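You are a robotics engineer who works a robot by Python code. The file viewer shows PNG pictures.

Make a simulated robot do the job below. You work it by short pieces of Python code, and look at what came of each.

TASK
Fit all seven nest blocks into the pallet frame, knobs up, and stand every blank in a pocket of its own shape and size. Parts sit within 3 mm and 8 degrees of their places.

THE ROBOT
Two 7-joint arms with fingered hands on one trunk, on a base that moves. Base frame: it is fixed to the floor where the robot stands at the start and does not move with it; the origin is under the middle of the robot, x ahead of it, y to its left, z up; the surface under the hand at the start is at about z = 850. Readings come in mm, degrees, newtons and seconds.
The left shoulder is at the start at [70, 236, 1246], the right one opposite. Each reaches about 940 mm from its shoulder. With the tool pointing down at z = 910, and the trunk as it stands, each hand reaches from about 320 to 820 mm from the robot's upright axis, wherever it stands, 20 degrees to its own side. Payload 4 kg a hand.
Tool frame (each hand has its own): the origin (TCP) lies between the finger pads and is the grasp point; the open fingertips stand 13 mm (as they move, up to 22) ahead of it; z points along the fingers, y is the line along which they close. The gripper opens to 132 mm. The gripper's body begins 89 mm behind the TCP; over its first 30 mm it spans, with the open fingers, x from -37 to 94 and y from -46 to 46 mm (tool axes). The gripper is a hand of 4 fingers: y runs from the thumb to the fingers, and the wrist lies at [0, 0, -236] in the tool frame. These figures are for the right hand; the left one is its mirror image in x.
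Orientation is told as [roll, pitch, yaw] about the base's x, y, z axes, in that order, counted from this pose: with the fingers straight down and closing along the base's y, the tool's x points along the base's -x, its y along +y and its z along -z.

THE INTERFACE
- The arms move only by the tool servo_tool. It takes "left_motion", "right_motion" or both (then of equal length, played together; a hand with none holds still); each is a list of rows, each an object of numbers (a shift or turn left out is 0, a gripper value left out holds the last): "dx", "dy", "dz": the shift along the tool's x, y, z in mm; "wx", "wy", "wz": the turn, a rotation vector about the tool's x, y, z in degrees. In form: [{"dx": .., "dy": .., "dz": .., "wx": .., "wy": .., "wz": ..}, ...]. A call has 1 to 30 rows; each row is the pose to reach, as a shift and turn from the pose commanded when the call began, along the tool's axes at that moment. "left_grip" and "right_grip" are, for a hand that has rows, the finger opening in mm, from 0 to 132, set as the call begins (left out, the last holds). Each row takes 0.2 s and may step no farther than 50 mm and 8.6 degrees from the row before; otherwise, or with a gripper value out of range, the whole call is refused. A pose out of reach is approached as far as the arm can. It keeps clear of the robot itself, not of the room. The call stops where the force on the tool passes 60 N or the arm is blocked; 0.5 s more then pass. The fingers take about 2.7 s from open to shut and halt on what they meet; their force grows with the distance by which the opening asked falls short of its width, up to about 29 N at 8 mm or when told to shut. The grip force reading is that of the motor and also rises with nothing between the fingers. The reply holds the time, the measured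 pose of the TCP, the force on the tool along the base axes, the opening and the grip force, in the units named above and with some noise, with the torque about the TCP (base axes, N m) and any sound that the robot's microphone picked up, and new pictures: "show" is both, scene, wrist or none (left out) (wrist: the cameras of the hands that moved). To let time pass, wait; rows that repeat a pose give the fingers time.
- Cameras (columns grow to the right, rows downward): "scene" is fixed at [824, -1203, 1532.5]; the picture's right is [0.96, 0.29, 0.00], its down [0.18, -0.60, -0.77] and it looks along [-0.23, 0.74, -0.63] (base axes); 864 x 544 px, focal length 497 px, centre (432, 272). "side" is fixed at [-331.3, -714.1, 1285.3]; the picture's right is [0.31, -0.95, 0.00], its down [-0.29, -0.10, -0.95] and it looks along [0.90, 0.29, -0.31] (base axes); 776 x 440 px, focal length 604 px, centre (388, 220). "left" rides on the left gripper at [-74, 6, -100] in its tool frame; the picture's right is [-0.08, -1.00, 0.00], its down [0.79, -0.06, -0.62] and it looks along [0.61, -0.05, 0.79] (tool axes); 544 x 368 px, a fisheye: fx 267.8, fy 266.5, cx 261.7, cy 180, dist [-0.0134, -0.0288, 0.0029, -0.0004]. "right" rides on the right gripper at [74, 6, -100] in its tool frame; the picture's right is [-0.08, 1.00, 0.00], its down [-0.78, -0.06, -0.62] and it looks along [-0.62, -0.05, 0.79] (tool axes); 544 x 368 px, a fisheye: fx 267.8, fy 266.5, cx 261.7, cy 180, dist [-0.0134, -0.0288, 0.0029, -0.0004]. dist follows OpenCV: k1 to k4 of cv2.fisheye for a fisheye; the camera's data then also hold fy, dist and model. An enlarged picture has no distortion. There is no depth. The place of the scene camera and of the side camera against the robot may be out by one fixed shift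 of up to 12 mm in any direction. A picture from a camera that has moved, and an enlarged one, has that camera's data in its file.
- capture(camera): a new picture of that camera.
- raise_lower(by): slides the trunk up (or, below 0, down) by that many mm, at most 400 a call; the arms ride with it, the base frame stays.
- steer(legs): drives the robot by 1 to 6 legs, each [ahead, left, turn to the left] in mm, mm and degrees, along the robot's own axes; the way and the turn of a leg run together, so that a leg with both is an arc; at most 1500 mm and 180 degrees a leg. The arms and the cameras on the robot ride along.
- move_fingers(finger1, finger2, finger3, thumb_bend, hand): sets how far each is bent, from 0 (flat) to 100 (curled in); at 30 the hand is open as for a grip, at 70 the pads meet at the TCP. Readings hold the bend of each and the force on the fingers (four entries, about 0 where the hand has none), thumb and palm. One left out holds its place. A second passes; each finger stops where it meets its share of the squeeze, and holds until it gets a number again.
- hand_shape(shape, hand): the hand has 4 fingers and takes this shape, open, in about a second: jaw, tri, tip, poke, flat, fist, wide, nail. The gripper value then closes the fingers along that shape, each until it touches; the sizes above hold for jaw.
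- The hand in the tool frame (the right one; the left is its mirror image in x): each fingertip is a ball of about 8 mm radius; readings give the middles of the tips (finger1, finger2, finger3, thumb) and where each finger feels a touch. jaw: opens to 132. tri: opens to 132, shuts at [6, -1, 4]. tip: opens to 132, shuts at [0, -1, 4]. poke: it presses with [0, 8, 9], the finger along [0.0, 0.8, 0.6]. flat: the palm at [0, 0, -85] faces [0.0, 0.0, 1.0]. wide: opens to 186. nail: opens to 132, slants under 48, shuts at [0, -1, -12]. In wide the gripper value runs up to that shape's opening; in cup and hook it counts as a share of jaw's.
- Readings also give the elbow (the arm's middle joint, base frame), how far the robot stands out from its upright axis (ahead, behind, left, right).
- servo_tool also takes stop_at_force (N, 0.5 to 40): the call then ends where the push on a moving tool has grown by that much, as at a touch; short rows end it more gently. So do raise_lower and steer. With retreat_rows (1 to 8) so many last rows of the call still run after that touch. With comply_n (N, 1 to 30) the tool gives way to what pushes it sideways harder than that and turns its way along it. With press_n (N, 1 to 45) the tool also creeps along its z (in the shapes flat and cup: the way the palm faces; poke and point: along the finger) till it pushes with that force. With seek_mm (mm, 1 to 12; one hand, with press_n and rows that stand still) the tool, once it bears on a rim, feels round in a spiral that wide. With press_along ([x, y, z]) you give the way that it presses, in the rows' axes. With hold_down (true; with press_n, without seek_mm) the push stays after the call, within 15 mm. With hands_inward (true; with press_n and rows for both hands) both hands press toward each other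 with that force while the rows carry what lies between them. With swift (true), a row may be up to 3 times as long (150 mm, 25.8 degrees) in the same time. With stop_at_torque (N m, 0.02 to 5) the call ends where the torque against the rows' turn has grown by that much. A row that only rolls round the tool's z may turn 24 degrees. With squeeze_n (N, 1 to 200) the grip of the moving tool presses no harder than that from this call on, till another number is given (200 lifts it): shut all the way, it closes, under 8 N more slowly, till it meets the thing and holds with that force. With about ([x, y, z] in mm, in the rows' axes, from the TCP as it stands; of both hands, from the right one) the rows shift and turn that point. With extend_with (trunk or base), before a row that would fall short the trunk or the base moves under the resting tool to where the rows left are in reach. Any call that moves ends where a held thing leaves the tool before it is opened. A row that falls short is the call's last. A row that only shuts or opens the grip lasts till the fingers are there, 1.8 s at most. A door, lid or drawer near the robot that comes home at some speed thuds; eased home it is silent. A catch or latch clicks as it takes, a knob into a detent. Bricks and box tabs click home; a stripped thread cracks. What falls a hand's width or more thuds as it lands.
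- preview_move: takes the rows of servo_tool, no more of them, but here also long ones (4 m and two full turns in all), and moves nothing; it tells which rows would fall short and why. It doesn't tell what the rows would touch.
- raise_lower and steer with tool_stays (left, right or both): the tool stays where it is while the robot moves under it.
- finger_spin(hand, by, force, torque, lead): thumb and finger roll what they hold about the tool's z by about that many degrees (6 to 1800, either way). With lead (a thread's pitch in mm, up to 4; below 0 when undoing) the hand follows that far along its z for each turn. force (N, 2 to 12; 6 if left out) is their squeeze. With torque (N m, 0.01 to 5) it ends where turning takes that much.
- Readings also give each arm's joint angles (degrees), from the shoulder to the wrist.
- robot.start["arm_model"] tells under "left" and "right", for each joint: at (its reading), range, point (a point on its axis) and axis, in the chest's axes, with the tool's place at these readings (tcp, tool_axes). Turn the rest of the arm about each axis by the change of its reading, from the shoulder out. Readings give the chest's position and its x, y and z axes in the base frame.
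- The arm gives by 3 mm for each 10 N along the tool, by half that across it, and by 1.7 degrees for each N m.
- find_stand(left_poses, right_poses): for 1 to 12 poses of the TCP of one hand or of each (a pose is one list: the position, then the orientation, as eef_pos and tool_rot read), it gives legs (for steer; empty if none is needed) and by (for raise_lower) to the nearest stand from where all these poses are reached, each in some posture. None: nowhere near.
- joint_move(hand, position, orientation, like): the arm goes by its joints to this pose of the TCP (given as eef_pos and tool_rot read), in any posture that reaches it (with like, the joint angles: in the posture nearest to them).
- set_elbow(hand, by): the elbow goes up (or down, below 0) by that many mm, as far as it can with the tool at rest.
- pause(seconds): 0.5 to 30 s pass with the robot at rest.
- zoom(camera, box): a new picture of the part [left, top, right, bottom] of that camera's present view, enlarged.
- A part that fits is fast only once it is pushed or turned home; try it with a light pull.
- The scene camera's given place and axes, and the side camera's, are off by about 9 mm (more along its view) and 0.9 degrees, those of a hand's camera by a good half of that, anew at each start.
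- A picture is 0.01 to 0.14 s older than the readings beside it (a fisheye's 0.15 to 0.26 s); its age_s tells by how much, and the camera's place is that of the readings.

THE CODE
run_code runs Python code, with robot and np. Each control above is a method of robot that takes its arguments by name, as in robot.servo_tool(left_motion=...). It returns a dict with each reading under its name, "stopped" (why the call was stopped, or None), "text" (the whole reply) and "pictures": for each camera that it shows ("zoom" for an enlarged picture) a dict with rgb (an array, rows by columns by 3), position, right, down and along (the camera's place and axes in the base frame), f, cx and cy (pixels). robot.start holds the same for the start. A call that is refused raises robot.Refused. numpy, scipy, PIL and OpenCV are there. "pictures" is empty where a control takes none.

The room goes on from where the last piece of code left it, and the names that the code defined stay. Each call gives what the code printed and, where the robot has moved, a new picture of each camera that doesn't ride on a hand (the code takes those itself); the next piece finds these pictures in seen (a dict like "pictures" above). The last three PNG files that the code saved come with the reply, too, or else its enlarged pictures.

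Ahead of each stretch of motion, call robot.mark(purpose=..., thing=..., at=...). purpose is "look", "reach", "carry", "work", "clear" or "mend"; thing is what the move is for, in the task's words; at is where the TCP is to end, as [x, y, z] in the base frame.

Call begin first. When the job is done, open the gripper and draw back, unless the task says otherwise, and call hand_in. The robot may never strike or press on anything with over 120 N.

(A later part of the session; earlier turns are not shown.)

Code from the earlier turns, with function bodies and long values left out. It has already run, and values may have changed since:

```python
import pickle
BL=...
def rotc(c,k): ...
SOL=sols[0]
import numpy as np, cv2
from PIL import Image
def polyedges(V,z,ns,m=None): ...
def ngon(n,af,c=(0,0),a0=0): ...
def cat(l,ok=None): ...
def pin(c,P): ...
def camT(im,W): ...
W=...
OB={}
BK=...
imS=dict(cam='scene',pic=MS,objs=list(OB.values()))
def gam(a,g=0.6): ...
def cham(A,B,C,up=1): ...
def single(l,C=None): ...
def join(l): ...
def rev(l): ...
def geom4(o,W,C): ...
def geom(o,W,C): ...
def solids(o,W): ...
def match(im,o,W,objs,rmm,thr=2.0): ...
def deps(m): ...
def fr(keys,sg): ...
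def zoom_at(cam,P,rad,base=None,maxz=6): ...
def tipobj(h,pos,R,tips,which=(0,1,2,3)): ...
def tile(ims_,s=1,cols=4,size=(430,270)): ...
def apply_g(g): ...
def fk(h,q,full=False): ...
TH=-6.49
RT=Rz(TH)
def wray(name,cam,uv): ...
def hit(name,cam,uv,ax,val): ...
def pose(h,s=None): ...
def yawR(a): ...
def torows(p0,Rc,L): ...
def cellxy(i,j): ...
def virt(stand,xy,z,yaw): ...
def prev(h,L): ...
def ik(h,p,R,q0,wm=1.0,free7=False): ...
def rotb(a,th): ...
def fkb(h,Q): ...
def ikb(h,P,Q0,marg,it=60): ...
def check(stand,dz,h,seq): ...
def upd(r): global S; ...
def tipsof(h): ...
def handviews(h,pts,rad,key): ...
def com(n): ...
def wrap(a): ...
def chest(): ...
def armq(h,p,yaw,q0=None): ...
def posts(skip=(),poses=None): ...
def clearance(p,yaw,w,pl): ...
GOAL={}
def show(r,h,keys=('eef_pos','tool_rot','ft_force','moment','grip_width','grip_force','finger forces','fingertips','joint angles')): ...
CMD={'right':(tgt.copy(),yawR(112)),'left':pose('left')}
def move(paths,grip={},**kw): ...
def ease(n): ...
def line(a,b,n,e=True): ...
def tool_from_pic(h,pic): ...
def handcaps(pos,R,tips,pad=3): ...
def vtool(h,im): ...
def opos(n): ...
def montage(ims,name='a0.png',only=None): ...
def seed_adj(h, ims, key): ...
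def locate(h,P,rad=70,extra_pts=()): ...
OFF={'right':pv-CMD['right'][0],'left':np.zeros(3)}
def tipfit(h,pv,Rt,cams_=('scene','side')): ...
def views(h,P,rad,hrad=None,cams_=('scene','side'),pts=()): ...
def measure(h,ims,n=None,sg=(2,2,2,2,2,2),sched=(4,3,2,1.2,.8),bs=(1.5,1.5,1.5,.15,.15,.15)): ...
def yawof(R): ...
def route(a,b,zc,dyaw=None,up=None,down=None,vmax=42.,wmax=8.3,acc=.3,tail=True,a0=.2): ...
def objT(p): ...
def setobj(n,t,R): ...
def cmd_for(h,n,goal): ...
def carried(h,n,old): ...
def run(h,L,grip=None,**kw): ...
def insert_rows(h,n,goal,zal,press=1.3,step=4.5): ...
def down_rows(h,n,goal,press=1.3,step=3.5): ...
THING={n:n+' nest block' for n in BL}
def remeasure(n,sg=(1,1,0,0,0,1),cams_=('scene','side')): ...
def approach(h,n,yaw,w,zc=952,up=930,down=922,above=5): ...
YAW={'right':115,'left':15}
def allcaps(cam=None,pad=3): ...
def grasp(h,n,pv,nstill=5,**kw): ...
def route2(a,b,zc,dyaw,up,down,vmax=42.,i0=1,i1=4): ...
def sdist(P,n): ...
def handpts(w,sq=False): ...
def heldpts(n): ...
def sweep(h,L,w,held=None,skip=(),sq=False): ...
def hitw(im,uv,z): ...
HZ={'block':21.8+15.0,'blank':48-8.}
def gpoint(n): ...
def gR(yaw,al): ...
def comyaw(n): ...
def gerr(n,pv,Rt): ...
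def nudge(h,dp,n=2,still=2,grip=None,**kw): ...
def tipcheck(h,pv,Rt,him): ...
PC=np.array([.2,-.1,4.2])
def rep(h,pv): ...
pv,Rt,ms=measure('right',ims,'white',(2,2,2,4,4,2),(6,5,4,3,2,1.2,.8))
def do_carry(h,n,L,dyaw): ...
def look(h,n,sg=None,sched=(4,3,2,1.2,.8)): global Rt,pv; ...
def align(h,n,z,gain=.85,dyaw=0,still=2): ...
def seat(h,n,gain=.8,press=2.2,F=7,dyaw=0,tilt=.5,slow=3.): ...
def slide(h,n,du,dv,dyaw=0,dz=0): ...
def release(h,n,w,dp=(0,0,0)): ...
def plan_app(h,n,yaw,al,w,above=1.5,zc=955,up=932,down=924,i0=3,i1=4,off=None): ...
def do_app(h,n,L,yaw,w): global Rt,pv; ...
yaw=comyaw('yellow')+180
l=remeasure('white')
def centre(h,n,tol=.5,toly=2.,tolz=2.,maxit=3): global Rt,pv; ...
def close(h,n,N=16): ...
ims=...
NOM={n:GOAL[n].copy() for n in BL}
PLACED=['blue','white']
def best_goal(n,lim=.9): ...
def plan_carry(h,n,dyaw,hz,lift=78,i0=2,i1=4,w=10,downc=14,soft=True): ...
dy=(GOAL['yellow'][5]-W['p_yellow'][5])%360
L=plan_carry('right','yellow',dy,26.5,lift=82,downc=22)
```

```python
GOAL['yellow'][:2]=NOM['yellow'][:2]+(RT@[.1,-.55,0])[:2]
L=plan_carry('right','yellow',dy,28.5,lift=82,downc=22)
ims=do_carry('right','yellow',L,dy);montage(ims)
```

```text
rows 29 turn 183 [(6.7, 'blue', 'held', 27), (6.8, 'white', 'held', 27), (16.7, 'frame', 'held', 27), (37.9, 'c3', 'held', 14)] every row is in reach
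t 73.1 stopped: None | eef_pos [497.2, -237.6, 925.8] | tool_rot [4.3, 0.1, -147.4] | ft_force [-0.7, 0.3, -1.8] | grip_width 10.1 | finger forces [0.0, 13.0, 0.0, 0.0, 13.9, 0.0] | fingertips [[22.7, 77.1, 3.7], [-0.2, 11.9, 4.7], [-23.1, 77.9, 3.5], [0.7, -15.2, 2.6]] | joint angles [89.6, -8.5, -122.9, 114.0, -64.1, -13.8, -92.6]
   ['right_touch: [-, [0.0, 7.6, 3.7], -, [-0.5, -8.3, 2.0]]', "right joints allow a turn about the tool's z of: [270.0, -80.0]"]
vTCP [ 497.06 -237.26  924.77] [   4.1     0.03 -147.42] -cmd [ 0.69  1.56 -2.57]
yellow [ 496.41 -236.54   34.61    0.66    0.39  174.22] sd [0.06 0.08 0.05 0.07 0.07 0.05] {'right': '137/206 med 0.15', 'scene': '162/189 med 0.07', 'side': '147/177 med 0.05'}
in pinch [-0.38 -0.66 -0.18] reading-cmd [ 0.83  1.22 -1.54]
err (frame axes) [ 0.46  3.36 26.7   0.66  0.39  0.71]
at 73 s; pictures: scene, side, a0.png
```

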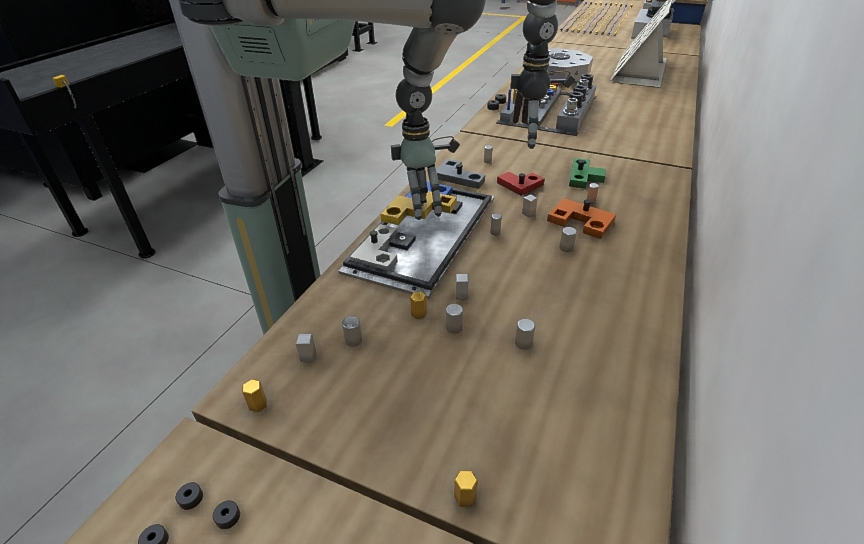

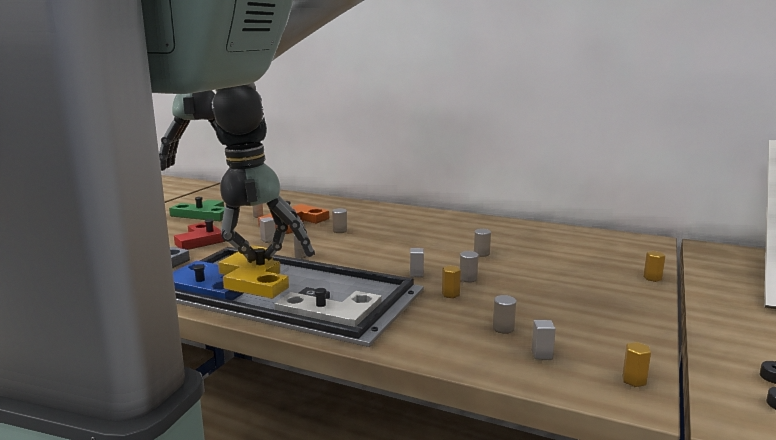

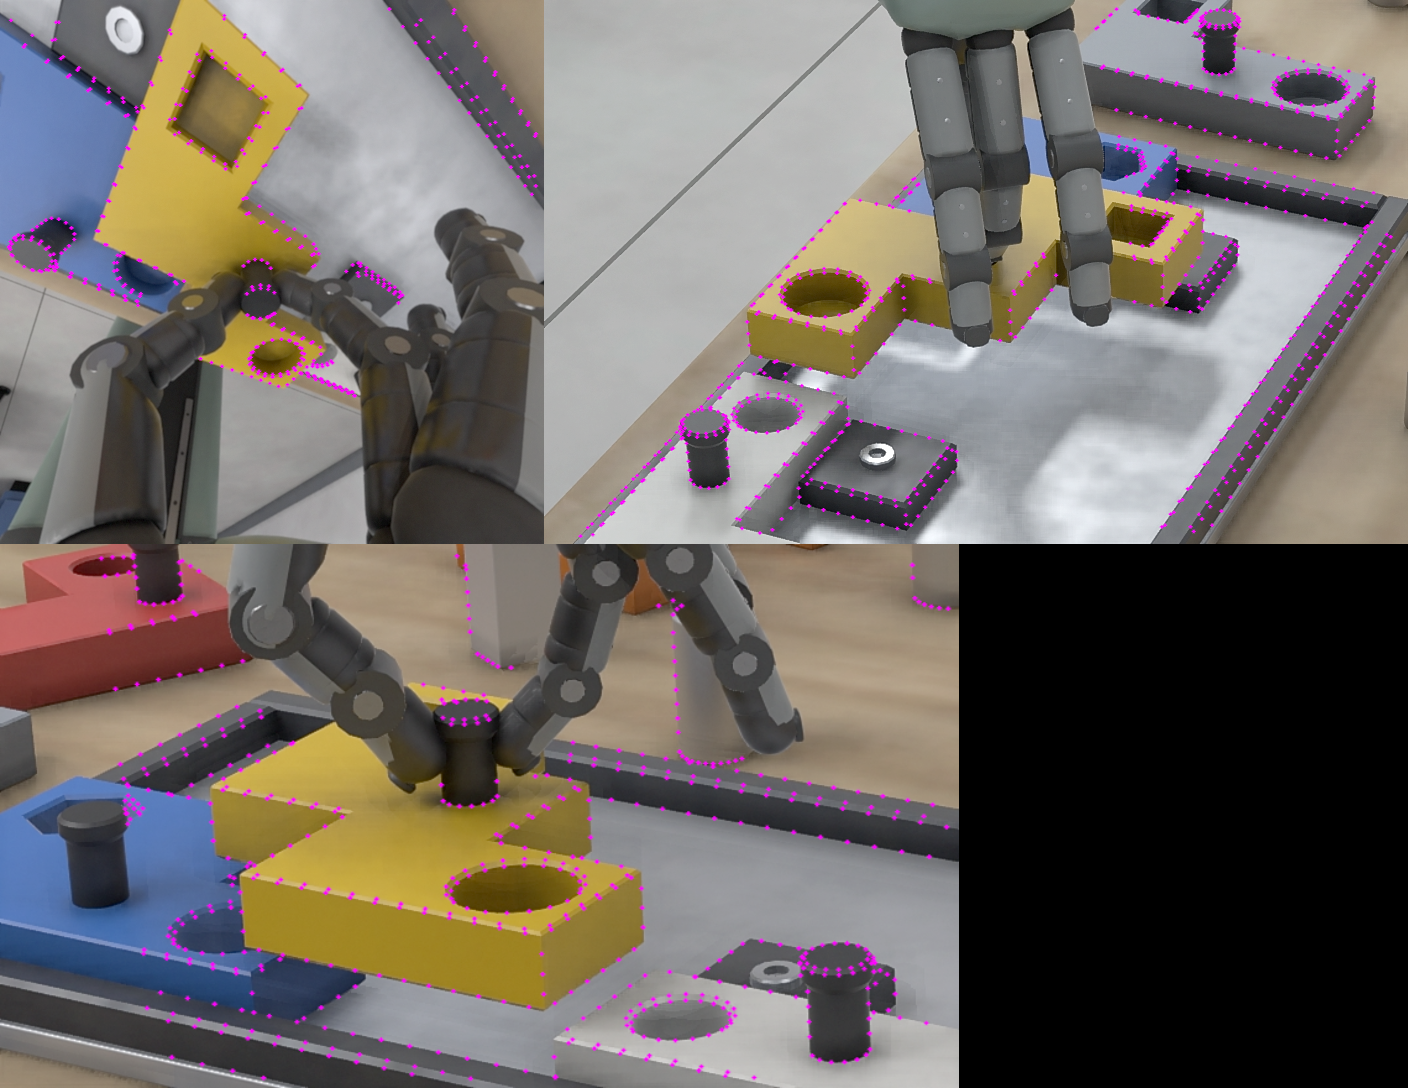

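```python
def cmd_for(h,n,goal):
    t0,Ra=objT(W['p_'+n]);t1,Rb=objT(np.array(goal,float));Q=Rb@Ra.T;p,R=CMD[h]
    return t1+Q@(p+OFF[h]-t0)-OFF[h],Q@R
def carried(h,n,old):
    t0,Ra=objT(W['p_'+n]);Q=CMD[h][1]@old[1].T;setobj(n,CMD[h][0]+OFF[h]+Q@(t0-old[0]-OFF[h]),Q@Ra)
ims=align('right','yellow',24,dyaw=-.1)
```

```text
t 74.0 stopped: None | ft_force [-0.3, 0.5, -3.1]
   ['right_touch: [-, [-0.2, 7.0, 3.8], -, [0.2, -9.4, 2.6]]', "right joints allow a turn about the tool's z of: [270.0, -80.0]"]
vTCP [ 495.92 -239.48  922.24] [   4.89   -0.08 -148.02] -cmd [ 0.55  1.67 -2.42]
yellow [ 495.43 -239.13   32.24    0.16    0.19  173.63] sd [0.06 0.07 0.05 0.07 0.07 0.05] {'right': '145/208 med 0.14', 'scene': '164/188 med 0.06', 'side': '142/178 med 0.04'}
in pinch [-0.38 -0.63 -0.35] reading-cmd [ 0.92  0.85 -1.45]
err (frame axes) [-0.22  0.67 24.33  0.16  0.19  0.11]
at 74 s; pictures: scene, side, 396_zoom.png, 398_zoom.png, 400_zoom.png
```

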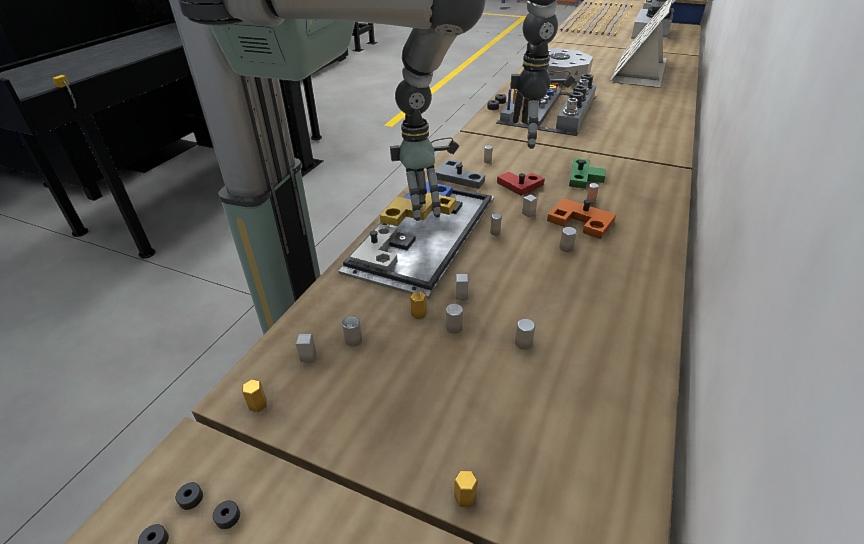

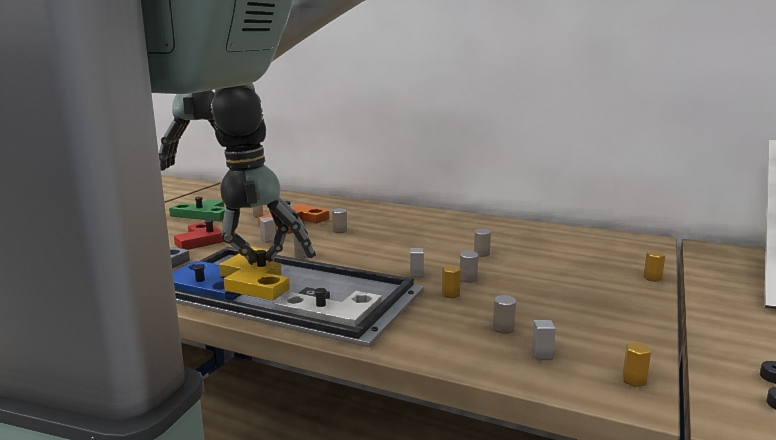

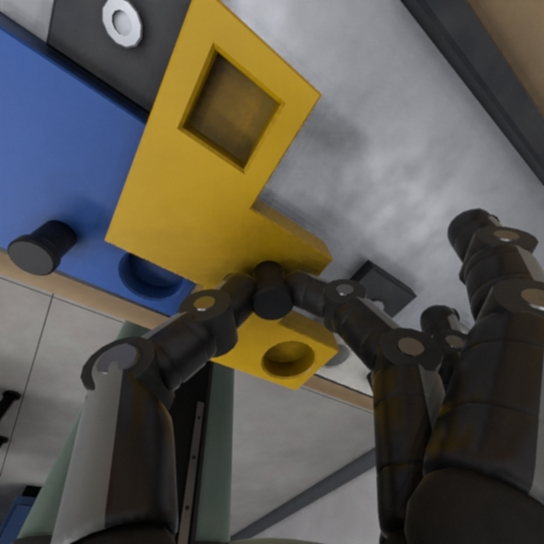

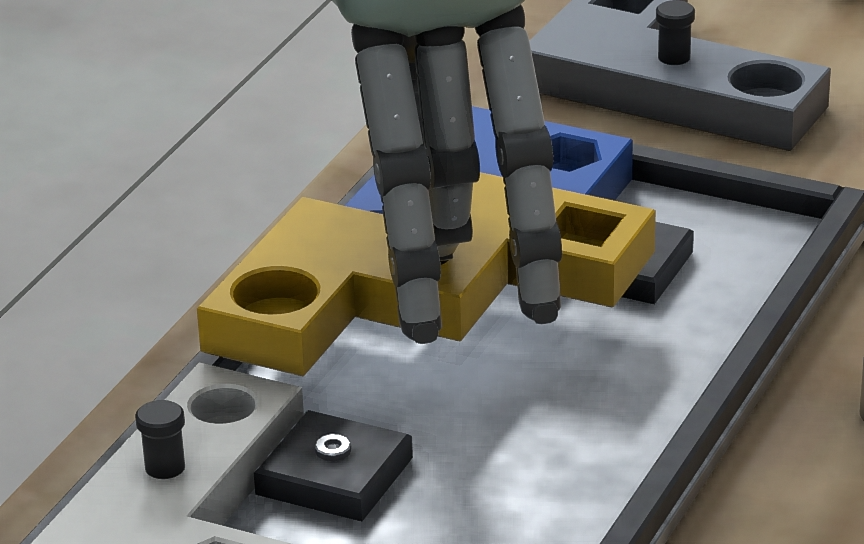

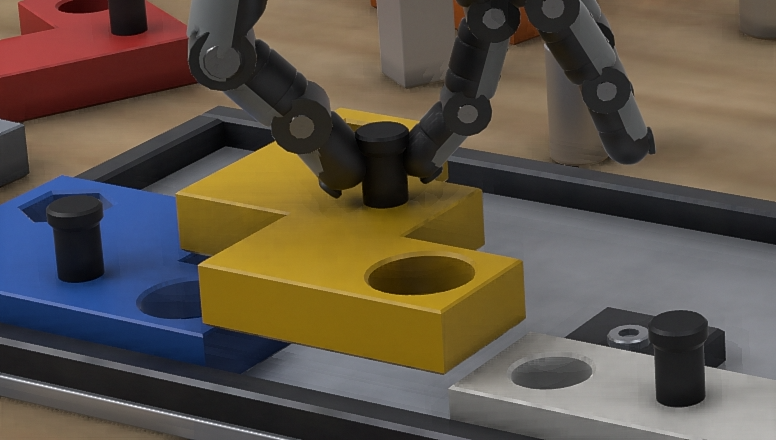

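```python
ims=seat('right','yellow',gain=1.0,dyaw=-.1);montage(ims)
```

```text
t 77.0 stopped: None | ft_force [-1.1, 1.6, 2.1] | moment [-0.1, -0.02, -0.05] | finger forces [0.0, 14.2, 0.0, 0.0, 16.9, 0.0]
   ['right_touch: [-, [0.7, 7.2, 4.7], -, [-0.2, -8.0, 1.2]]', "right joints allow a turn about the tool's z of: [270.0, -80.0]"]
vTCP [ 496.65 -239.37  897.37] [   4.8    -0.07 -147.91] -cmd [ 1.2   2.41 -0.75]
yellow [ 496.72 -239.58    8.03    0.06    0.01  174.12] sd [0.06 0.08 0.05 0.07 0.07 0.06] {'right': '138/206 med 0.14', 'scene': '164/181 med 0.06', 'side': '115/149 med 0.06'}
in pinch [-0.27  0.07 -0.94] reading-cmd [0.95 1.39 1.08]
err (frame axes) [1.11 0.37 0.12 0.06 0.01 0.6 ]
at 77 s; pictures: scene, side, a0.png
```

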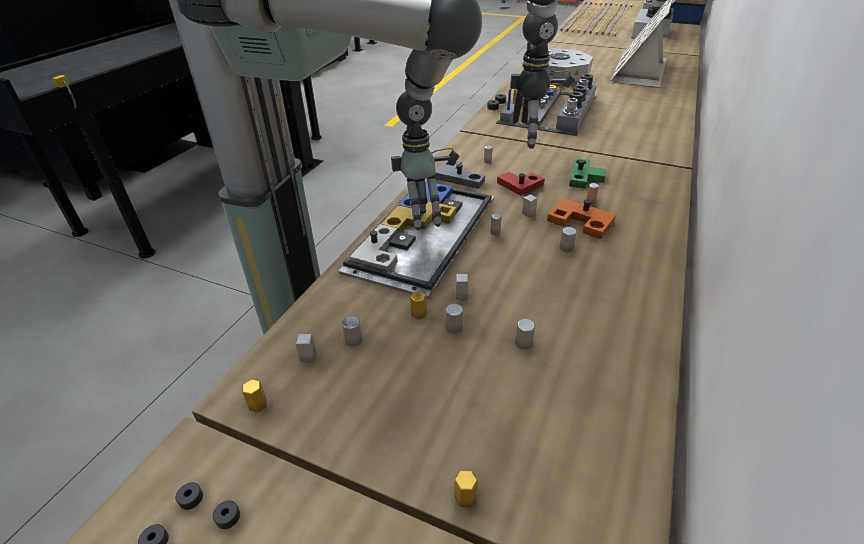

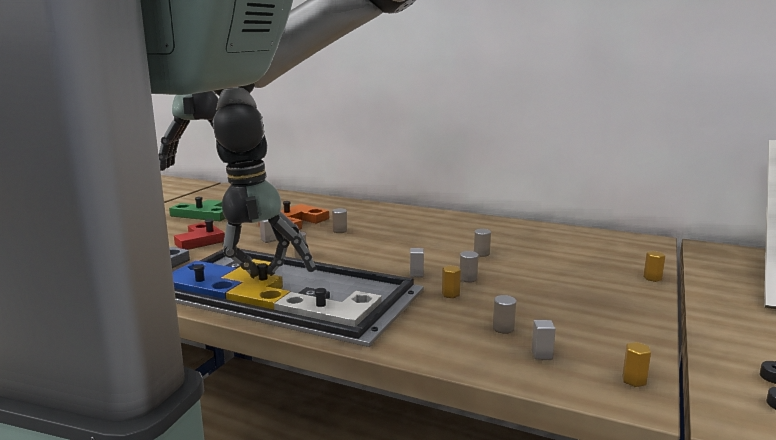

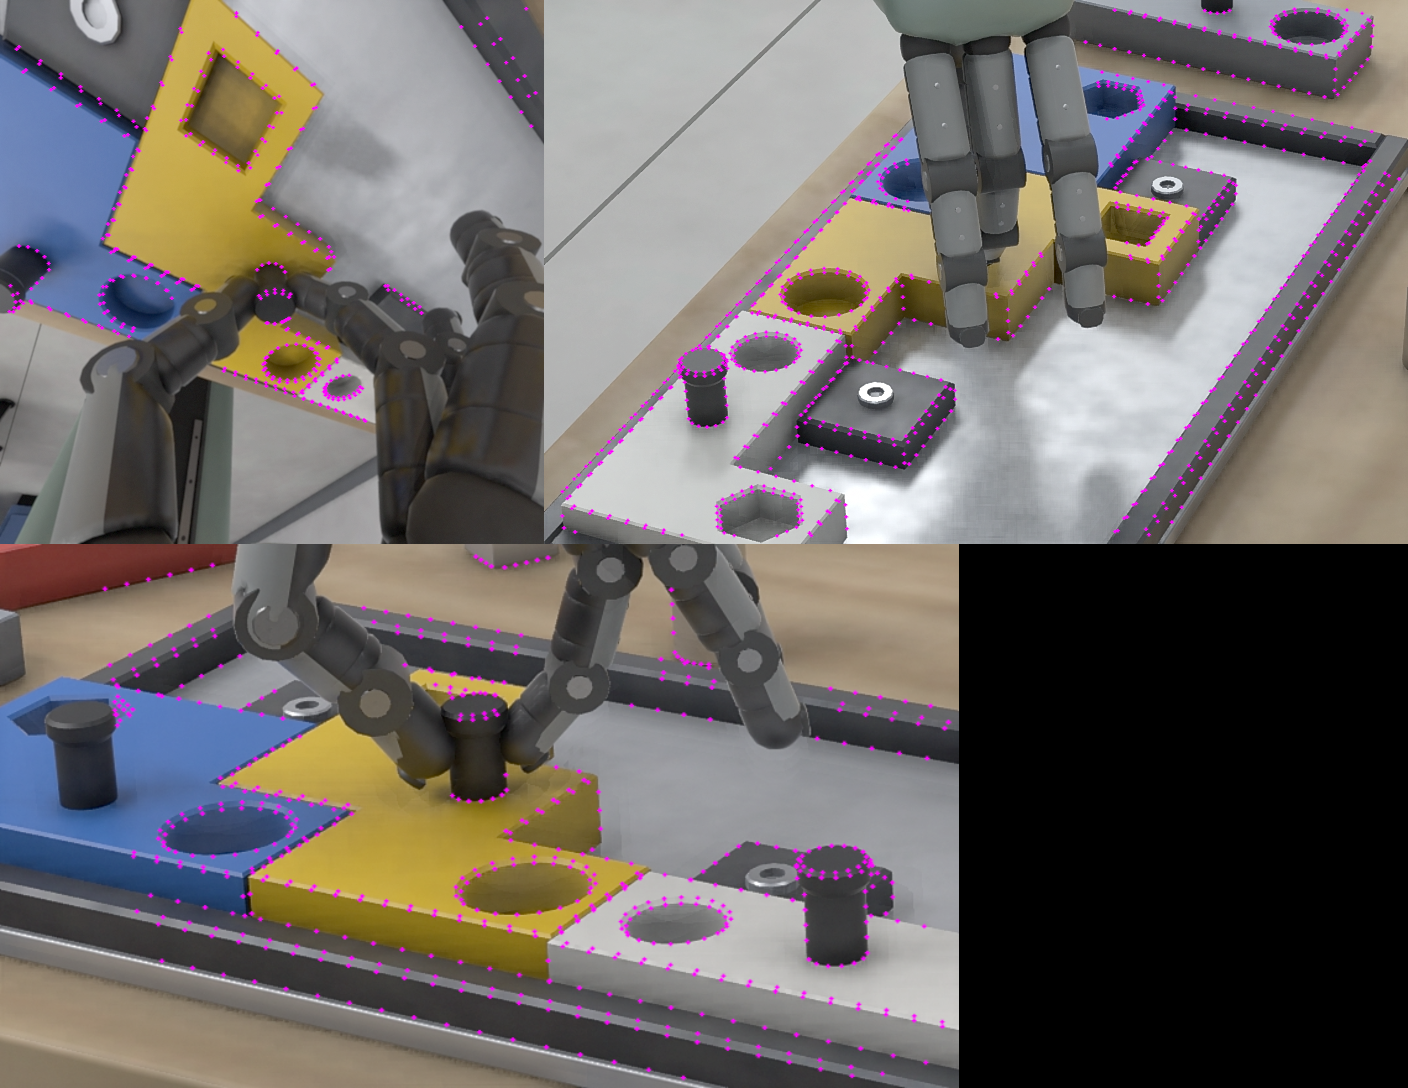

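```python
ims=slide('right','yellow',-2.3,0.3,dyaw=-.6,dz=1.5)
```

```text
t 78.0 stopped: None | ft_force [0.4, 0.7, -1.4]
   ['right_touch: [-, [0.1, 7.2, 4.2], -, [-0.4, -8.4, 2.3]]', "right joints allow a turn about the tool's z of: [270.0, -80.0]"]
vTCP [ 495.15 -240.25  898.17] [   5.07   -0.24 -148.37] -cmd [ 1.95  0.98 -1.45]
yellow [ 494.97 -240.1     8.38    0.54    0.38  173.72] sd [0.06 0.08 0.05 0.07 0.07 0.06] {'right': '139/205 med 0.13', 'scene': '167/179 med 0.05', 'side': '111/151 med 0.05'}
in pinch [-0.24 -0.02 -0.51] reading-cmd [ 2.1   1.33 -1.12]
err (frame axes) [-0.57 -0.35  0.48  0.54  0.38  0.2 ]
at 78 s; pictures: scene, side, 412_zoom.png, 414_zoom.png, 416_zoom.png
```

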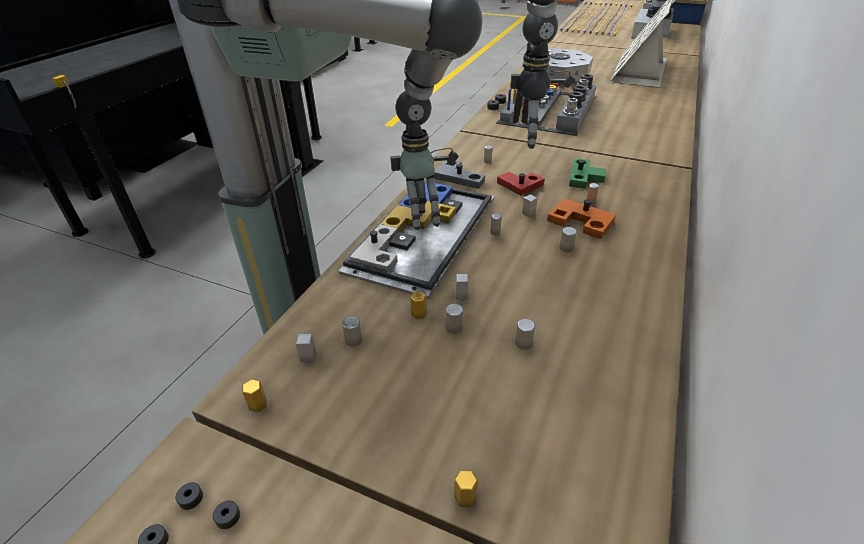

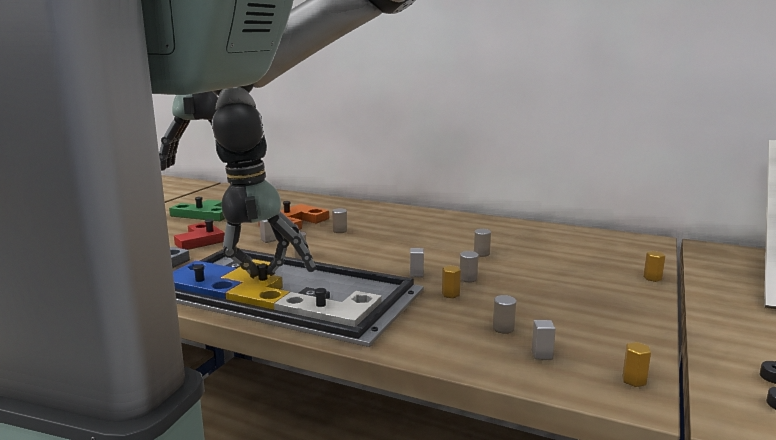

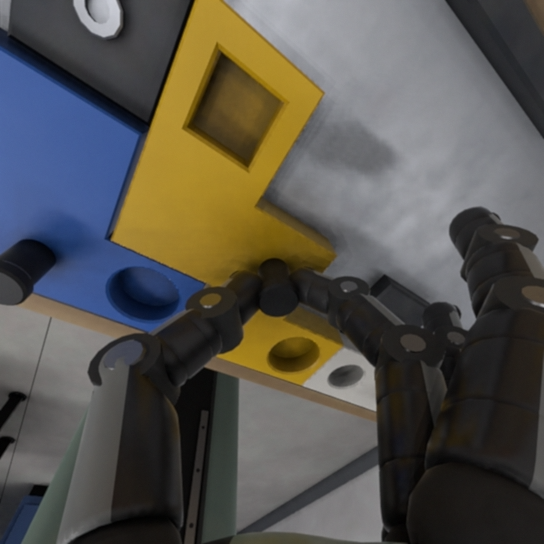

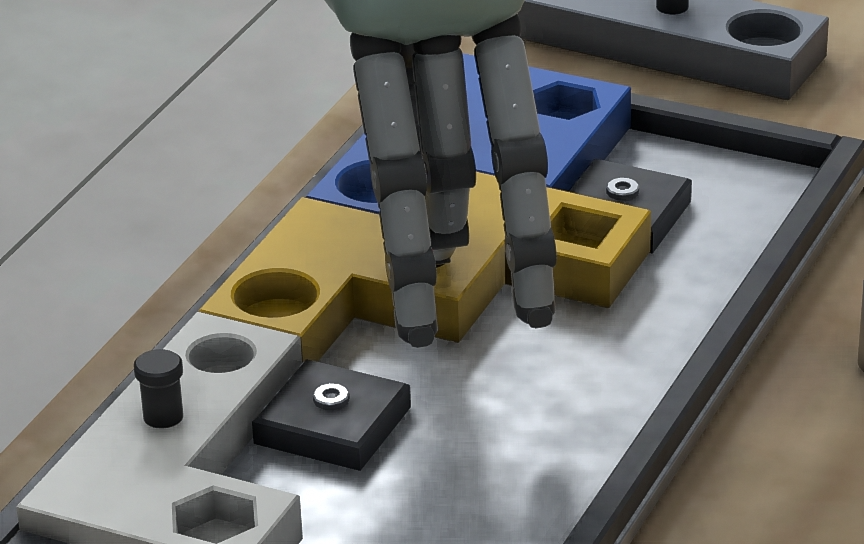

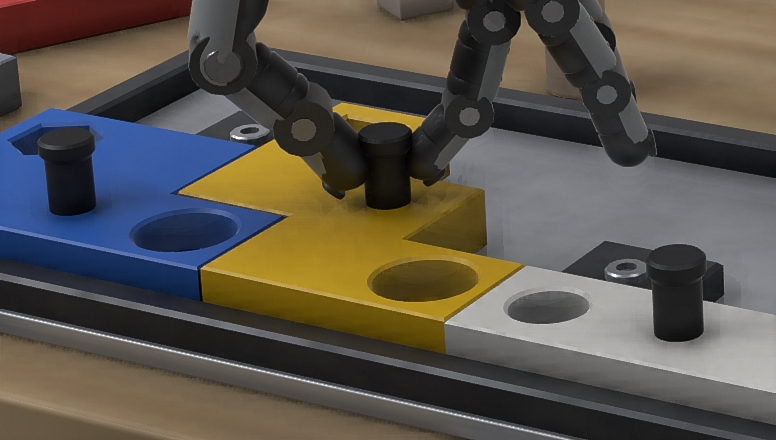

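```python
def toolpt(im,uv,xoff,pv,Rt):
    c=camT(im,W);d=c[1]@np.array([(uv[0]-c[3])/c[2],(uv[1]-c[4])/c[2],1]);C=Rt.T@(c[0]-pv);d=Rt.T@d;x=xoff*np.sign(C[0]);return C+d*(x-C[0])/d[0]
for nm,uv,x in(('thDIP',(302,133),11),('thPIP',(222,62),13),('fDIP',(469,117),10),('fPIP',(492,20),11),('iDIP',(606,94),33),('iPIP',(552,10),34),('itip',(628,146),23),('fnail',(430,185),0),('thnail',(335,197),0)):print(nm,toolpt(ims[2],uv,x,pv,Rt))
r=release('right','yellow',44,(0,.4,-1.2));PLACED.append('yellow');W['p_yellow'][2:5]=[W['frm'][3],0,0]
ims=look('right','yellow',sg=(1,1,0,0,0,1));Image.fromarray(gam(ims[2]['pic']['rgb'])).resize((1552,880)).save('a0.png')
```

```text
thDIP [-11.   -24.67 -14.5 ]
thPIP [-13.   -45.09 -43.67]
fDIP [-10.    28.48  -9.75]
fPIP [-11.    40.54 -42.  ]
iDIP [-33.    72.07 -18.46]
iPIP [-34.    58.9  -50.15]
itip [-23.    77.42   4.75]
fnail [ 0.   12.61 15.61]
thnail [  0.   -18.29  13.94]
t 79.3 stopped: None | ft_force [0.4, -0.6, 1.7] | grip_width 39.1 | finger forces [0.0, 0.1, 0.0, 0.0, 1.4, 0.0] | fingertips [[23.2, 93.8, -5.7], [-0.5, 27.4, 5.2], [-23.3, 93.7, -6.1], [-0.3, -29.3, 3.1]]
   ['right_touch: [-, -, -, [-0.2, -32.2, 14.1]]', "right joints allow a turn about the tool's z of: [270.0, -80.0]"]
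vTCP [ 495.06 -239.42  895.53] [   5.11   -0.28 -148.89] -cmd [ 1.85  1.41 -2.89]
yellow [ 494.99 -239.89    7.91    0.      0.    173.74] sd [0.05 0.05 0.   0.   0.   0.05] {'right': '168/241 med 0.15', 'scene': '165/175 med 0.06', 'side': '153/195 med 0.08'}
in pinch [-0.49  0.34 -2.64] reading-cmd [ 0.8   1.03 -2.02]
err (frame axes) [-0.57 -0.13  0.    0.    0.    0.22]
at 79 s; pictures: scene, side, a0.png
```

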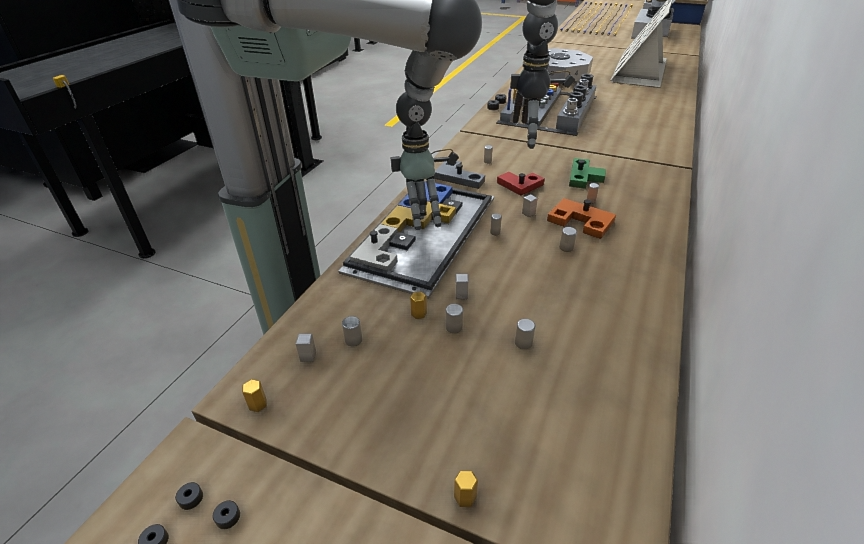

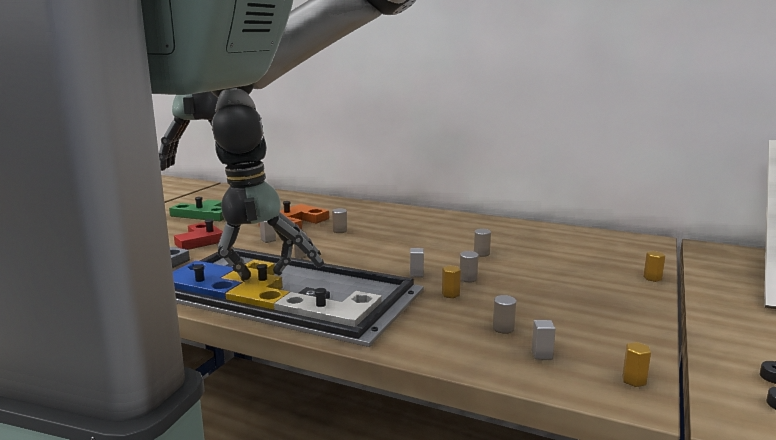

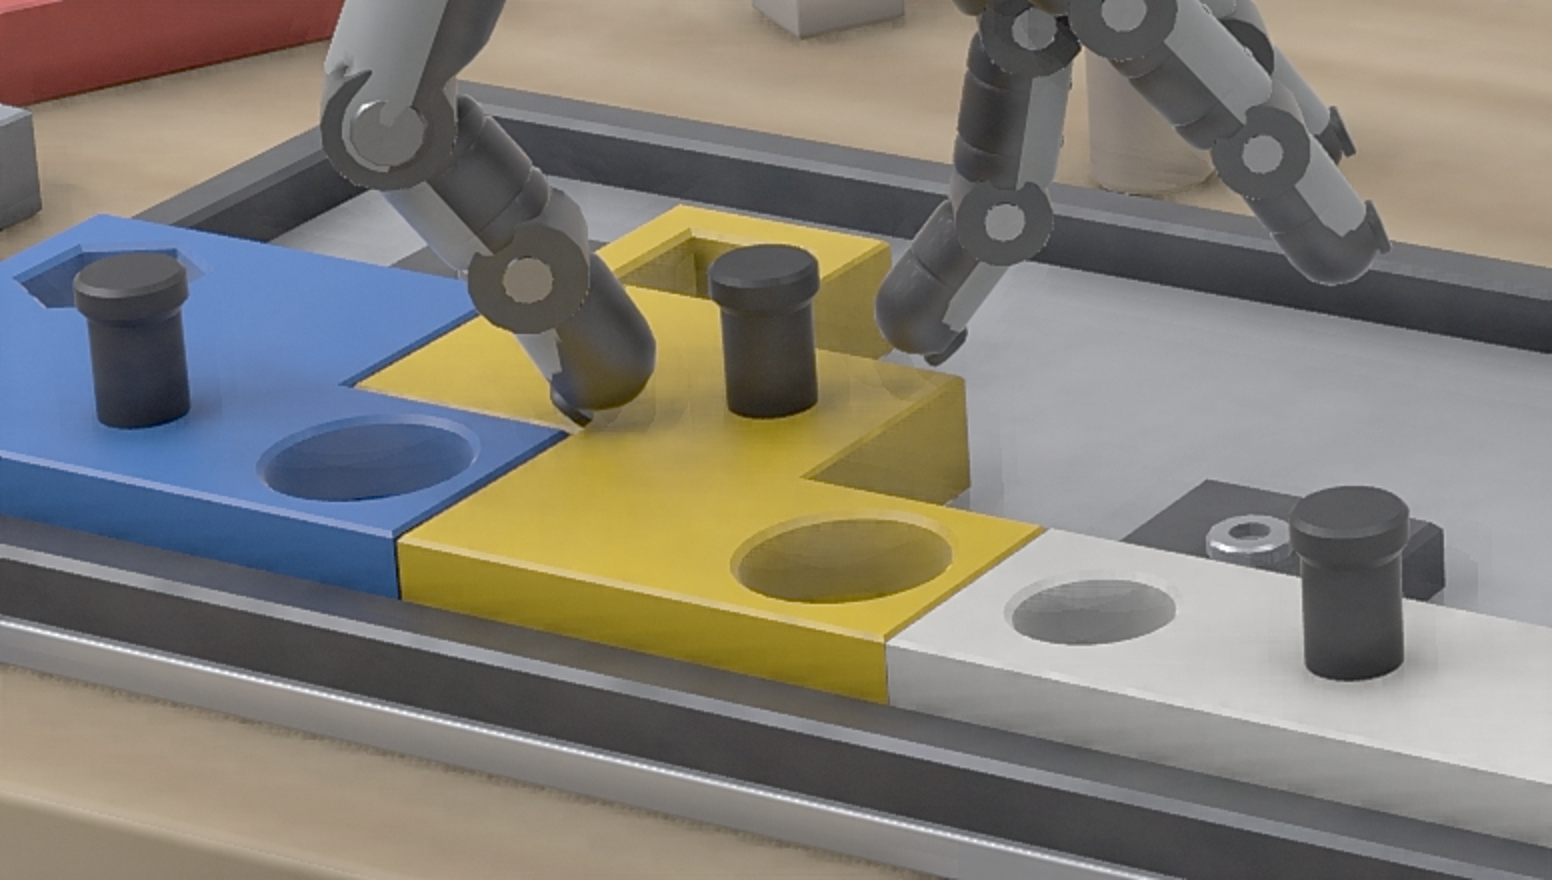

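```python
for nm,uv,x in(('thDIP',(264,140),11),('thPIP',(194,65),13),('fDIP',(502,111),10),('fPIP',(517,15),11),('iDIP',(631,77),33),('fnail',(466,182),0),('thnail',(293,213),0)):print(nm,toolpt(ims[2],uv,x,pv,Rt))
# pocket depth from the first mosaic
c=camT(imS,W);W0=pickle.load(open('W0.pkl','rb'));p=W0['p_blue'];t,R=objT(p)
V=ngon(6,27.7,(46,46));v=V[1]
for d in(1.2,12,13,14,15):print(d,(pin(c,(t+R@[*v,21.8-d])[None])[0][0]+.5-[780,1230])*2.5)
def handpts(w,sq=False):
    """w: opening as read"""
    P=[]
    def cap(pts,rs,n=6):
        for k in range(len(pts)-1):
            for s in np.linspace(0,1,n):P.append([*(np.array(pts[k])*(1-s)+np.array(pts[k+1])*s),rs[k]*(1-s)+rs[k+1]*s])
    for x in(-23,23):
        cap([[x,103,-12],[x,87,-29],[x,66,-56]],[9,10,11]);P.append([x,110,-14,4])
        if sq:
            cap([[x,78,4],[x,72,-18.5],[x,59,-50]],[9,10,11]);cap([[x,92,-4],[x,80,-24],[x,62,-53]],[9,10,11]);P+=[[x,86,5,4],[x,99,-4,4]]
    f=(w-10)/29;y=12+15.5*f;cap([[0,y,5],[0,28.5+13*f,-9.8-2*f],[0,40.5+8*f,-42-3*f],[0,33,-85]],[8.2,10.5,11.5,12]);P+=[[0,y+2.5,13.5,3],[0,y+7,10,3]]
    y=-14.5-15*f;cap([[0,y,3],[0,-24.7-15*f,-14.5-1*f],[0,-45-12*f,-43.7-2*f],[0,-33,-85]],[9.5,12,13.5,13]);P+=[[0,y-3.5,11.8,3],[0,y-8,8.5,3]]
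    return np.array(P)
```

```text
thDIP [-11.   -35.46 -16.16]
thPIP [-13.   -52.42 -46.05]
fDIP [-10.    40.74 -11.9 ]
fPIP [-11.    50.18 -44.38]
iDIP [-33.    82.45 -24.91]
fnail [ 0.   25.68 14.81]
thnail [  0.   -31.21  15.13]
1.2 [1197.96  117.36]
12 [1199.2   179.71]
13 [1199.32  185.44]
14 [1199.43  191.15]
15 [1199.54  196.86]
at 79 s; pictures: none, as the robot has not moved
```

```python
POCK={}
for n,(k,o,_) in SOL.items():
    for c_,t in BL[n]['pk'].items():
        r_=rotc(c_,k);POCK[(o[0]+r_[0],o[1]+r_[1])]=(t,n,c_)
ZP=7.9+7.8
DW={'S':24,'L':32,'Q':24,'H':27};RB={'S':12,'L':16,'Q':15.5,'H':15}
def hclear(xy,zfoot,yaw,al,ws,obs):
    R=gR(yaw,al);p=np.r_[xy,849.3+zfoot+HZ['blank']]-R@PC
    H=np.vstack([handpts(ws[0],True),handpts(ws[1])]);Q=p+H[:,:3]@R.T
    return {n:(np.hypot(np.maximum(np.hypot(Q[:,0]-x,Q[:,1]-y)-r_,0),np.maximum(Q[:,2]-z,0))-H[:,3]).min() for n,x,y,r_,z in obs}
knobs=[('K',*NOM[n][:2],9,849.3+7.9+46.8) for n in BL];knobs=[('K%d'%i,*k[1:]) for i,k in enumerate(knobs)]
pposts={c_:(c_,*cellxy(*c_),RB[v[0]],849.3+ZP+48) for c_,v in POCK.items()}
tposts={n:(n,*W['p_'+n][:2],RB[OB[n]['t']],849.3+48) for n in BK}
AL=3;MARG=5
def yaws(t,g): return np.arange(-180,360,15.) if t in'LS' else np.array([a for a in g+np.arange(-12,12)*(90 if t=='Q' else 60) if -180<=a<360])
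HAND={n:'left' if n in('c1','c2','c3','c4','q1') else 'right' for n in BK}
def q7ok(h,xy,z,cache={}):
    k=(h,round(xy[0]),round(xy[1]))
    if k not in cache:cache[k]=armq(h,[*xy,z],0)[0][6]
    return cache[k]
PK_OPT={};PL_OPT={}
for n in BK:
    t=OB[n]['t'];h=HAND[n];q=q7ok(h,W['p_'+n][:2],890);l=[]
    for a in yaws(t,W['p_'+n][5]):
        if abs(q+(a if h=='left' else -a))>140:continue
        d=hclear(W['p_'+n][:2],0,a,AL,(DW[t]-4.5,DW[t]+16),[v for m,v in tposts.items() if m!=n]+knobs+list(pposts.values()))
        l.append((a,frozenset(k for k,v in d.items() if v<MARG+2)))
    PK_OPT[n]=[x for x in l if not any(isinstance(k,str) and k[0]=='K' for k in x[1])]
for c_,(t,_,_) in POCK.items():
    for h in('left','right'):
        q=q7ok(h,cellxy(*c_),905);l=[]
        for a in yaws(t,TH):
            if abs(q+(a if h=='left' else -a))>140:continue
            d=hclear(cellxy(*c_),ZP,a,AL,(DW[t]-4.5,DW[t]+10),[v for m,v in pposts.items() if m!=c_]+knobs+list(tposts.values()))
            l.append((a,frozenset(k for k,v in d.items() if v<MARG)))
        PL_OPT[c_,h]=[x for x in l if not any(isinstance(k,str) and k[0]=='K' for k in x[1])]
    print(c_,t,[(int(a),list(s)) for a,s in PL_OPT[c_,'right' if t!='S' else 'left']])
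```

```text
(0, 2) S [(-60, [(1, 3)]), (30, [(1, 1), (0, 3)]), (45, [(1, 1)]), (60, []), (75, []), (90, []), (105, []), (120, [(1, 3)]), (135, [(0, 3), (1, 3)]), (150, [(0, 3)]), (195, [(1, 0), (1, 1), (0, 3)])]
(1, 0) H [(-6, [(1, 1), (0, 2)]), (113, [(2, 0)]), (173, [(1, 1)])]
(0, 3) L [(-15, [(0, 2), (0, 5)]), (0, [(0, 2), (0, 5)]), (15, [(0, 2), (0, 5)]), (30, [(0, 2)]), (45, [(1, 3)]), (60, [(1, 3)]), (75, [(1, 3)]), (90, [(1, 3)]), (105, [(1, 3)]), (120, [(1, 3)]), (135, []), (210, [(1, 1)]), (240, [(1, 3)])]
(2, 5) Q [(-6, [(1, 7), (2, 7)]), (83, [(3, 5), (0, 5)]), (173, [(3, 3), (1, 3)])]
(0, 5) L [(30, []), (45, []), (60, []), (75, []), (90, []), (105, []), (120, []), (135, []), (255, [(2, 5)])]
(1, 7) H [(-6, []), (53, [(2, 7)]), (173, [(2, 5), (0, 5)]), (233, [(2, 7)])]
(1, 3) Q [(83, [(0, 3)])]
(1, 1) L [(-15, [(1, 0), (1, 3)]), (0, [(1, 0), (0, 3), (1, 3)]), (15, [(1, 0), (0, 2), (0, 3), (1, 3)]), (30, [(1, 0), (0, 2), (0, 3), (2, 0)]), (45, [(0, 2), (0, 3), (2, 0)]), (120, []), (135, [(1, 0)]), (150, [(1, 0)]), (165, [(1, 0)]), (180, [(1, 0)]), (195, [(1, 0), (2, 0)]), (210, [(1, 0), (0, 2), (2, 0)]), (225, [(0, 2), (2, 0)])]
(3, 2) L [(-45, [(3, 3)]), (30, [(3, 3), (1, 3)]), (45, [(1, 3)]), (120, [(1, 1), (2, 0)]), (135, [(1, 1), (3, 3), (2, 0)]), (210, [(3, 3)]), (225, [])]
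(2, 0) Q [(-6, [(3, 2)]), (83, [(1, 0)]), (173, [])]
(3, 3) H [(53, [(1, 3)])]
(3, 5) S [(-45, []), (30, [(2, 7)]), (45, [(2, 5), (2, 7)]), (60, [(2, 5)]), (75, [(2, 5)]), (105, [(2, 5)]), (135, []), (150, [(3, 3)]), (195, [(3, 3)]), (210, []), (225, [(2, 5)])]
(2, 7) S [(-30, []), (-15, []), (0, []), (15, []), (30, []), (45, [(1, 7)]), (135, []), (150, [(2, 5)]), (165, [(2, 5)]), (180, [(2, 5), (3, 5)]), (195, [(2, 5), (3, 5)]), (210, [(3, 5)]), (225, [(1, 7), (3, 5)])]
at 79 s; pictures: none, as the robot has not moved
```

```python
def search(phases,y0):
    beam=[(0,(),frozenset(),frozenset(),dict(y0))]
    for h,names_ in phases:
        for step in range(len(names_)):
            nxt={}
            for cost,seq,done_,filled,yy in beam:
                for n in names_:
                    if n in done_:continue
                    left=set(BK)-done_-{n};t=OB[n]['t'];pre=(left|filled)
                    po=[a for a,s in PK_OPT[n] if not(s&pre)]
                    if not po:continue
                    for c_,v in POCK.items():
                        if v[0]!=t or c_ in filled:continue
                        if h=='left' and c_[1]<2:continue
                        f2=filled|{c_}
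                        # every other pocket must stay fillable
                        if any(not any(not(s&f2) for hh in('left','right') for a,s in PL_OPT[k,hh]) for k in POCK if k not in f2):continue
                        for b,s in PL_OPT[c_,h]:
                            if s&pre:continue
                            f=lambda a:max(abs(a-yy[h]),50)+max(abs(a-b),50)+.2*(abs(a-yy[h])+abs(a-b))
                            a=min(po,key=f);c2=cost+f(a)+.05*np.linalg.norm(W['p_'+n][:2]-cellxy(*c_))
                            key=(done_|{n},f2,b)
                            if key not in nxt or nxt[key][0]>c2:nxt[key]=(c2,seq+((h,n,c_,round(float(a),1),round(float(b),1)),),done_|{n},f2,{**yy,h:b})
            beam=sorted(nxt.values(),key=lambda x:x[0])[:1500]
    return beam[:1]
Ln=[n for n in BK if HAND[n]=='left'];Rn=[n for n in BK if HAND[n]=='right']
res_=search([('left',Ln),('right',Rn)],{'left':136,'right':150})
for b in res_:
    print(b[0])
    for s_ in b[1]:print(s_)
SEQ=res_[0][1]
```

```text
1608.7246274232373
('left', 'c1', (2, 7), 135.0, 135.0)
('left', 'c4', (0, 5), 135.0, 135.0)
('left', 'c3', (0, 2), 150.0, 150.0)
('left', 'c2', (3, 5), 150.0, 150.0)
('left', 'q1', (2, 5), 144.0, 173.5)
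('right', 'h3', (1, 0), 147.6, 113.5)
('right', 'h2', (3, 3), 75.3, 53.5)
('right', 'q2', (2, 0), 16.9, -6.5)
('right', 'h1', (1, 7), 2.3, -6.5)
('right', 'c6', (3, 2), 0.0, 45.0)
('right', 'c5', (1, 1), 75.0, 120.0)
('right', 'q3', (1, 3), 104.8, 83.5)
('right', 'c7', (0, 3), 90.0, 135.0)
at 79 s; pictures: none, as the robot has not moved
```

```python
res_=search([('left',Ln),('right',['h1']),('right',[n for n in Rn if n!='h1'])],{'left':136,'right':200})
for b in res_:
    print(b[0])
    for s_ in b[1]:print(s_)
SEQ=res_[0][1]
yr=SEQ[5][3]
b=(np.r_[W['p_h1'][:2],985],gR(yr,3));L=route2(CMD['right'],b,990,yr-YAW['right'],935,985,i0=3,i1=1)
print(len(L),sweep('right',L,44),prev('right',L).split('\n')[0])
```

```text
1649.632117241308
('left', 'c1', (2, 7), 135.0, 135.0)
('left', 'c4', (0, 5), 135.0, 135.0)
('left', 'c3', (0, 2), 150.0, 150.0)
('left', 'c2', (3, 5), 150.0, 150.0)
('left', 'q1', (2, 5), 144.0, 173.5)
('right', 'h1', (1, 0), 122.3, 113.5)
('right', 'h3', (3, 3), 87.6, 53.5)
('right', 'q2', (2, 0), 16.9, -6.5)
('right', 'h2', (1, 7), 15.3, -6.5)
('right', 'c6', (3, 2), 0.0, 45.0)
('right', 'c5', (1, 1), 75.0, 120.0)
('right', 'q3', (1, 3), 104.8, 83.5)
('right', 'c7', (0, 3), 90.0, 135.0)
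22 [(3.6, 'blue', 'hand', 0), (3.6, 'yellow', 'hand', 0), (39.1, 'white', 'hand', 0), (42.0, 'frame', 'hand', 0)] right hand would fall short: row 9, 10, 11, 12, 13, 14, 15, 16, 17, 18, 19, 20, 21, 22 (row 9: joint 4, 5 at its end (1 is at the shoulder); short by 38.0 mm and 5.0 degrees; another posture of the arm reaches the last pose; with extend_with the robot looks for a place from which the rows are in reach)
at 79 s; pictures: scene, side
```

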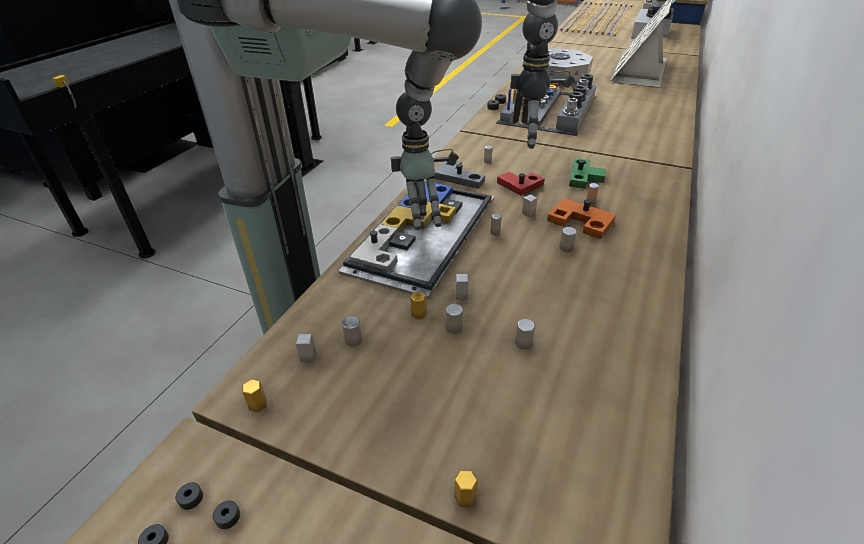

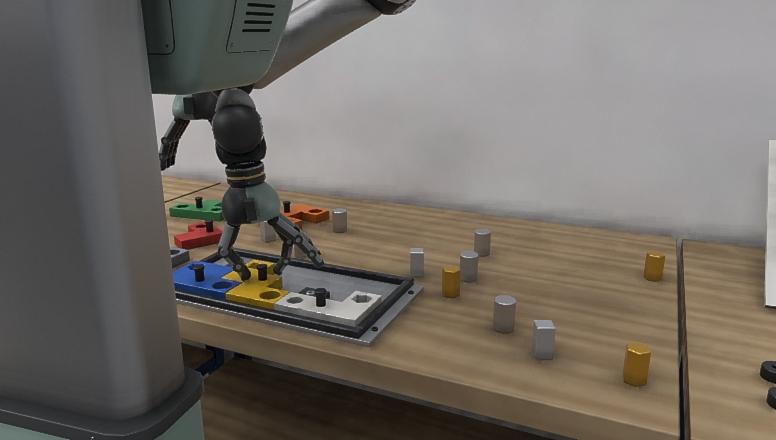

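```python
def bow(L,a,vec):
    D=L[-1][0][:2]-a[0][:2];o=[]
    for p,R in L:
        f=np.clip((p[:2]-a[0][:2])@D/(D@D),0,1);o.append((p+np.r_[np.array(vec)*np.sin(np.pi*f),0],R))
    return o
b=(np.r_[W['p_h1'][:2],945],gR(yr,3));L0=route2(CMD['right'],b,955,yr-YAW['right'],935,945,i0=3,i1=1,vmax=38)
for bx in(60,90,120):
    L=bow(L0,CMD['right'],[bx,-bx*.15]);print(bx,len(L),sweep('right',L,44),prev('right',L+[(b[0]-[0,0,52],b[1])]).split('\n')[0])
```

```text
60 23 [(3.6, 'blue', 'hand', 0), (3.6, 'yellow', 'hand', 0), (38.4, 'h1', 'hand', 21), (39.1, 'white', 'hand', 0)] every row is in reach
90 23 [(3.6, 'blue', 'hand', 0), (3.6, 'yellow', 'hand', 0), (38.4, 'h1', 'hand', 21), (39.1, 'white', 'hand', 0)] every row is in reach
120 23 [(3.6, 'blue', 'hand', 0), (3.6, 'yellow', 'hand', 0), (38.4, 'h1', 'hand', 21), (39.1, 'white', 'hand', 0)] every row is in reach
at 79 s; pictures: scene, side
```

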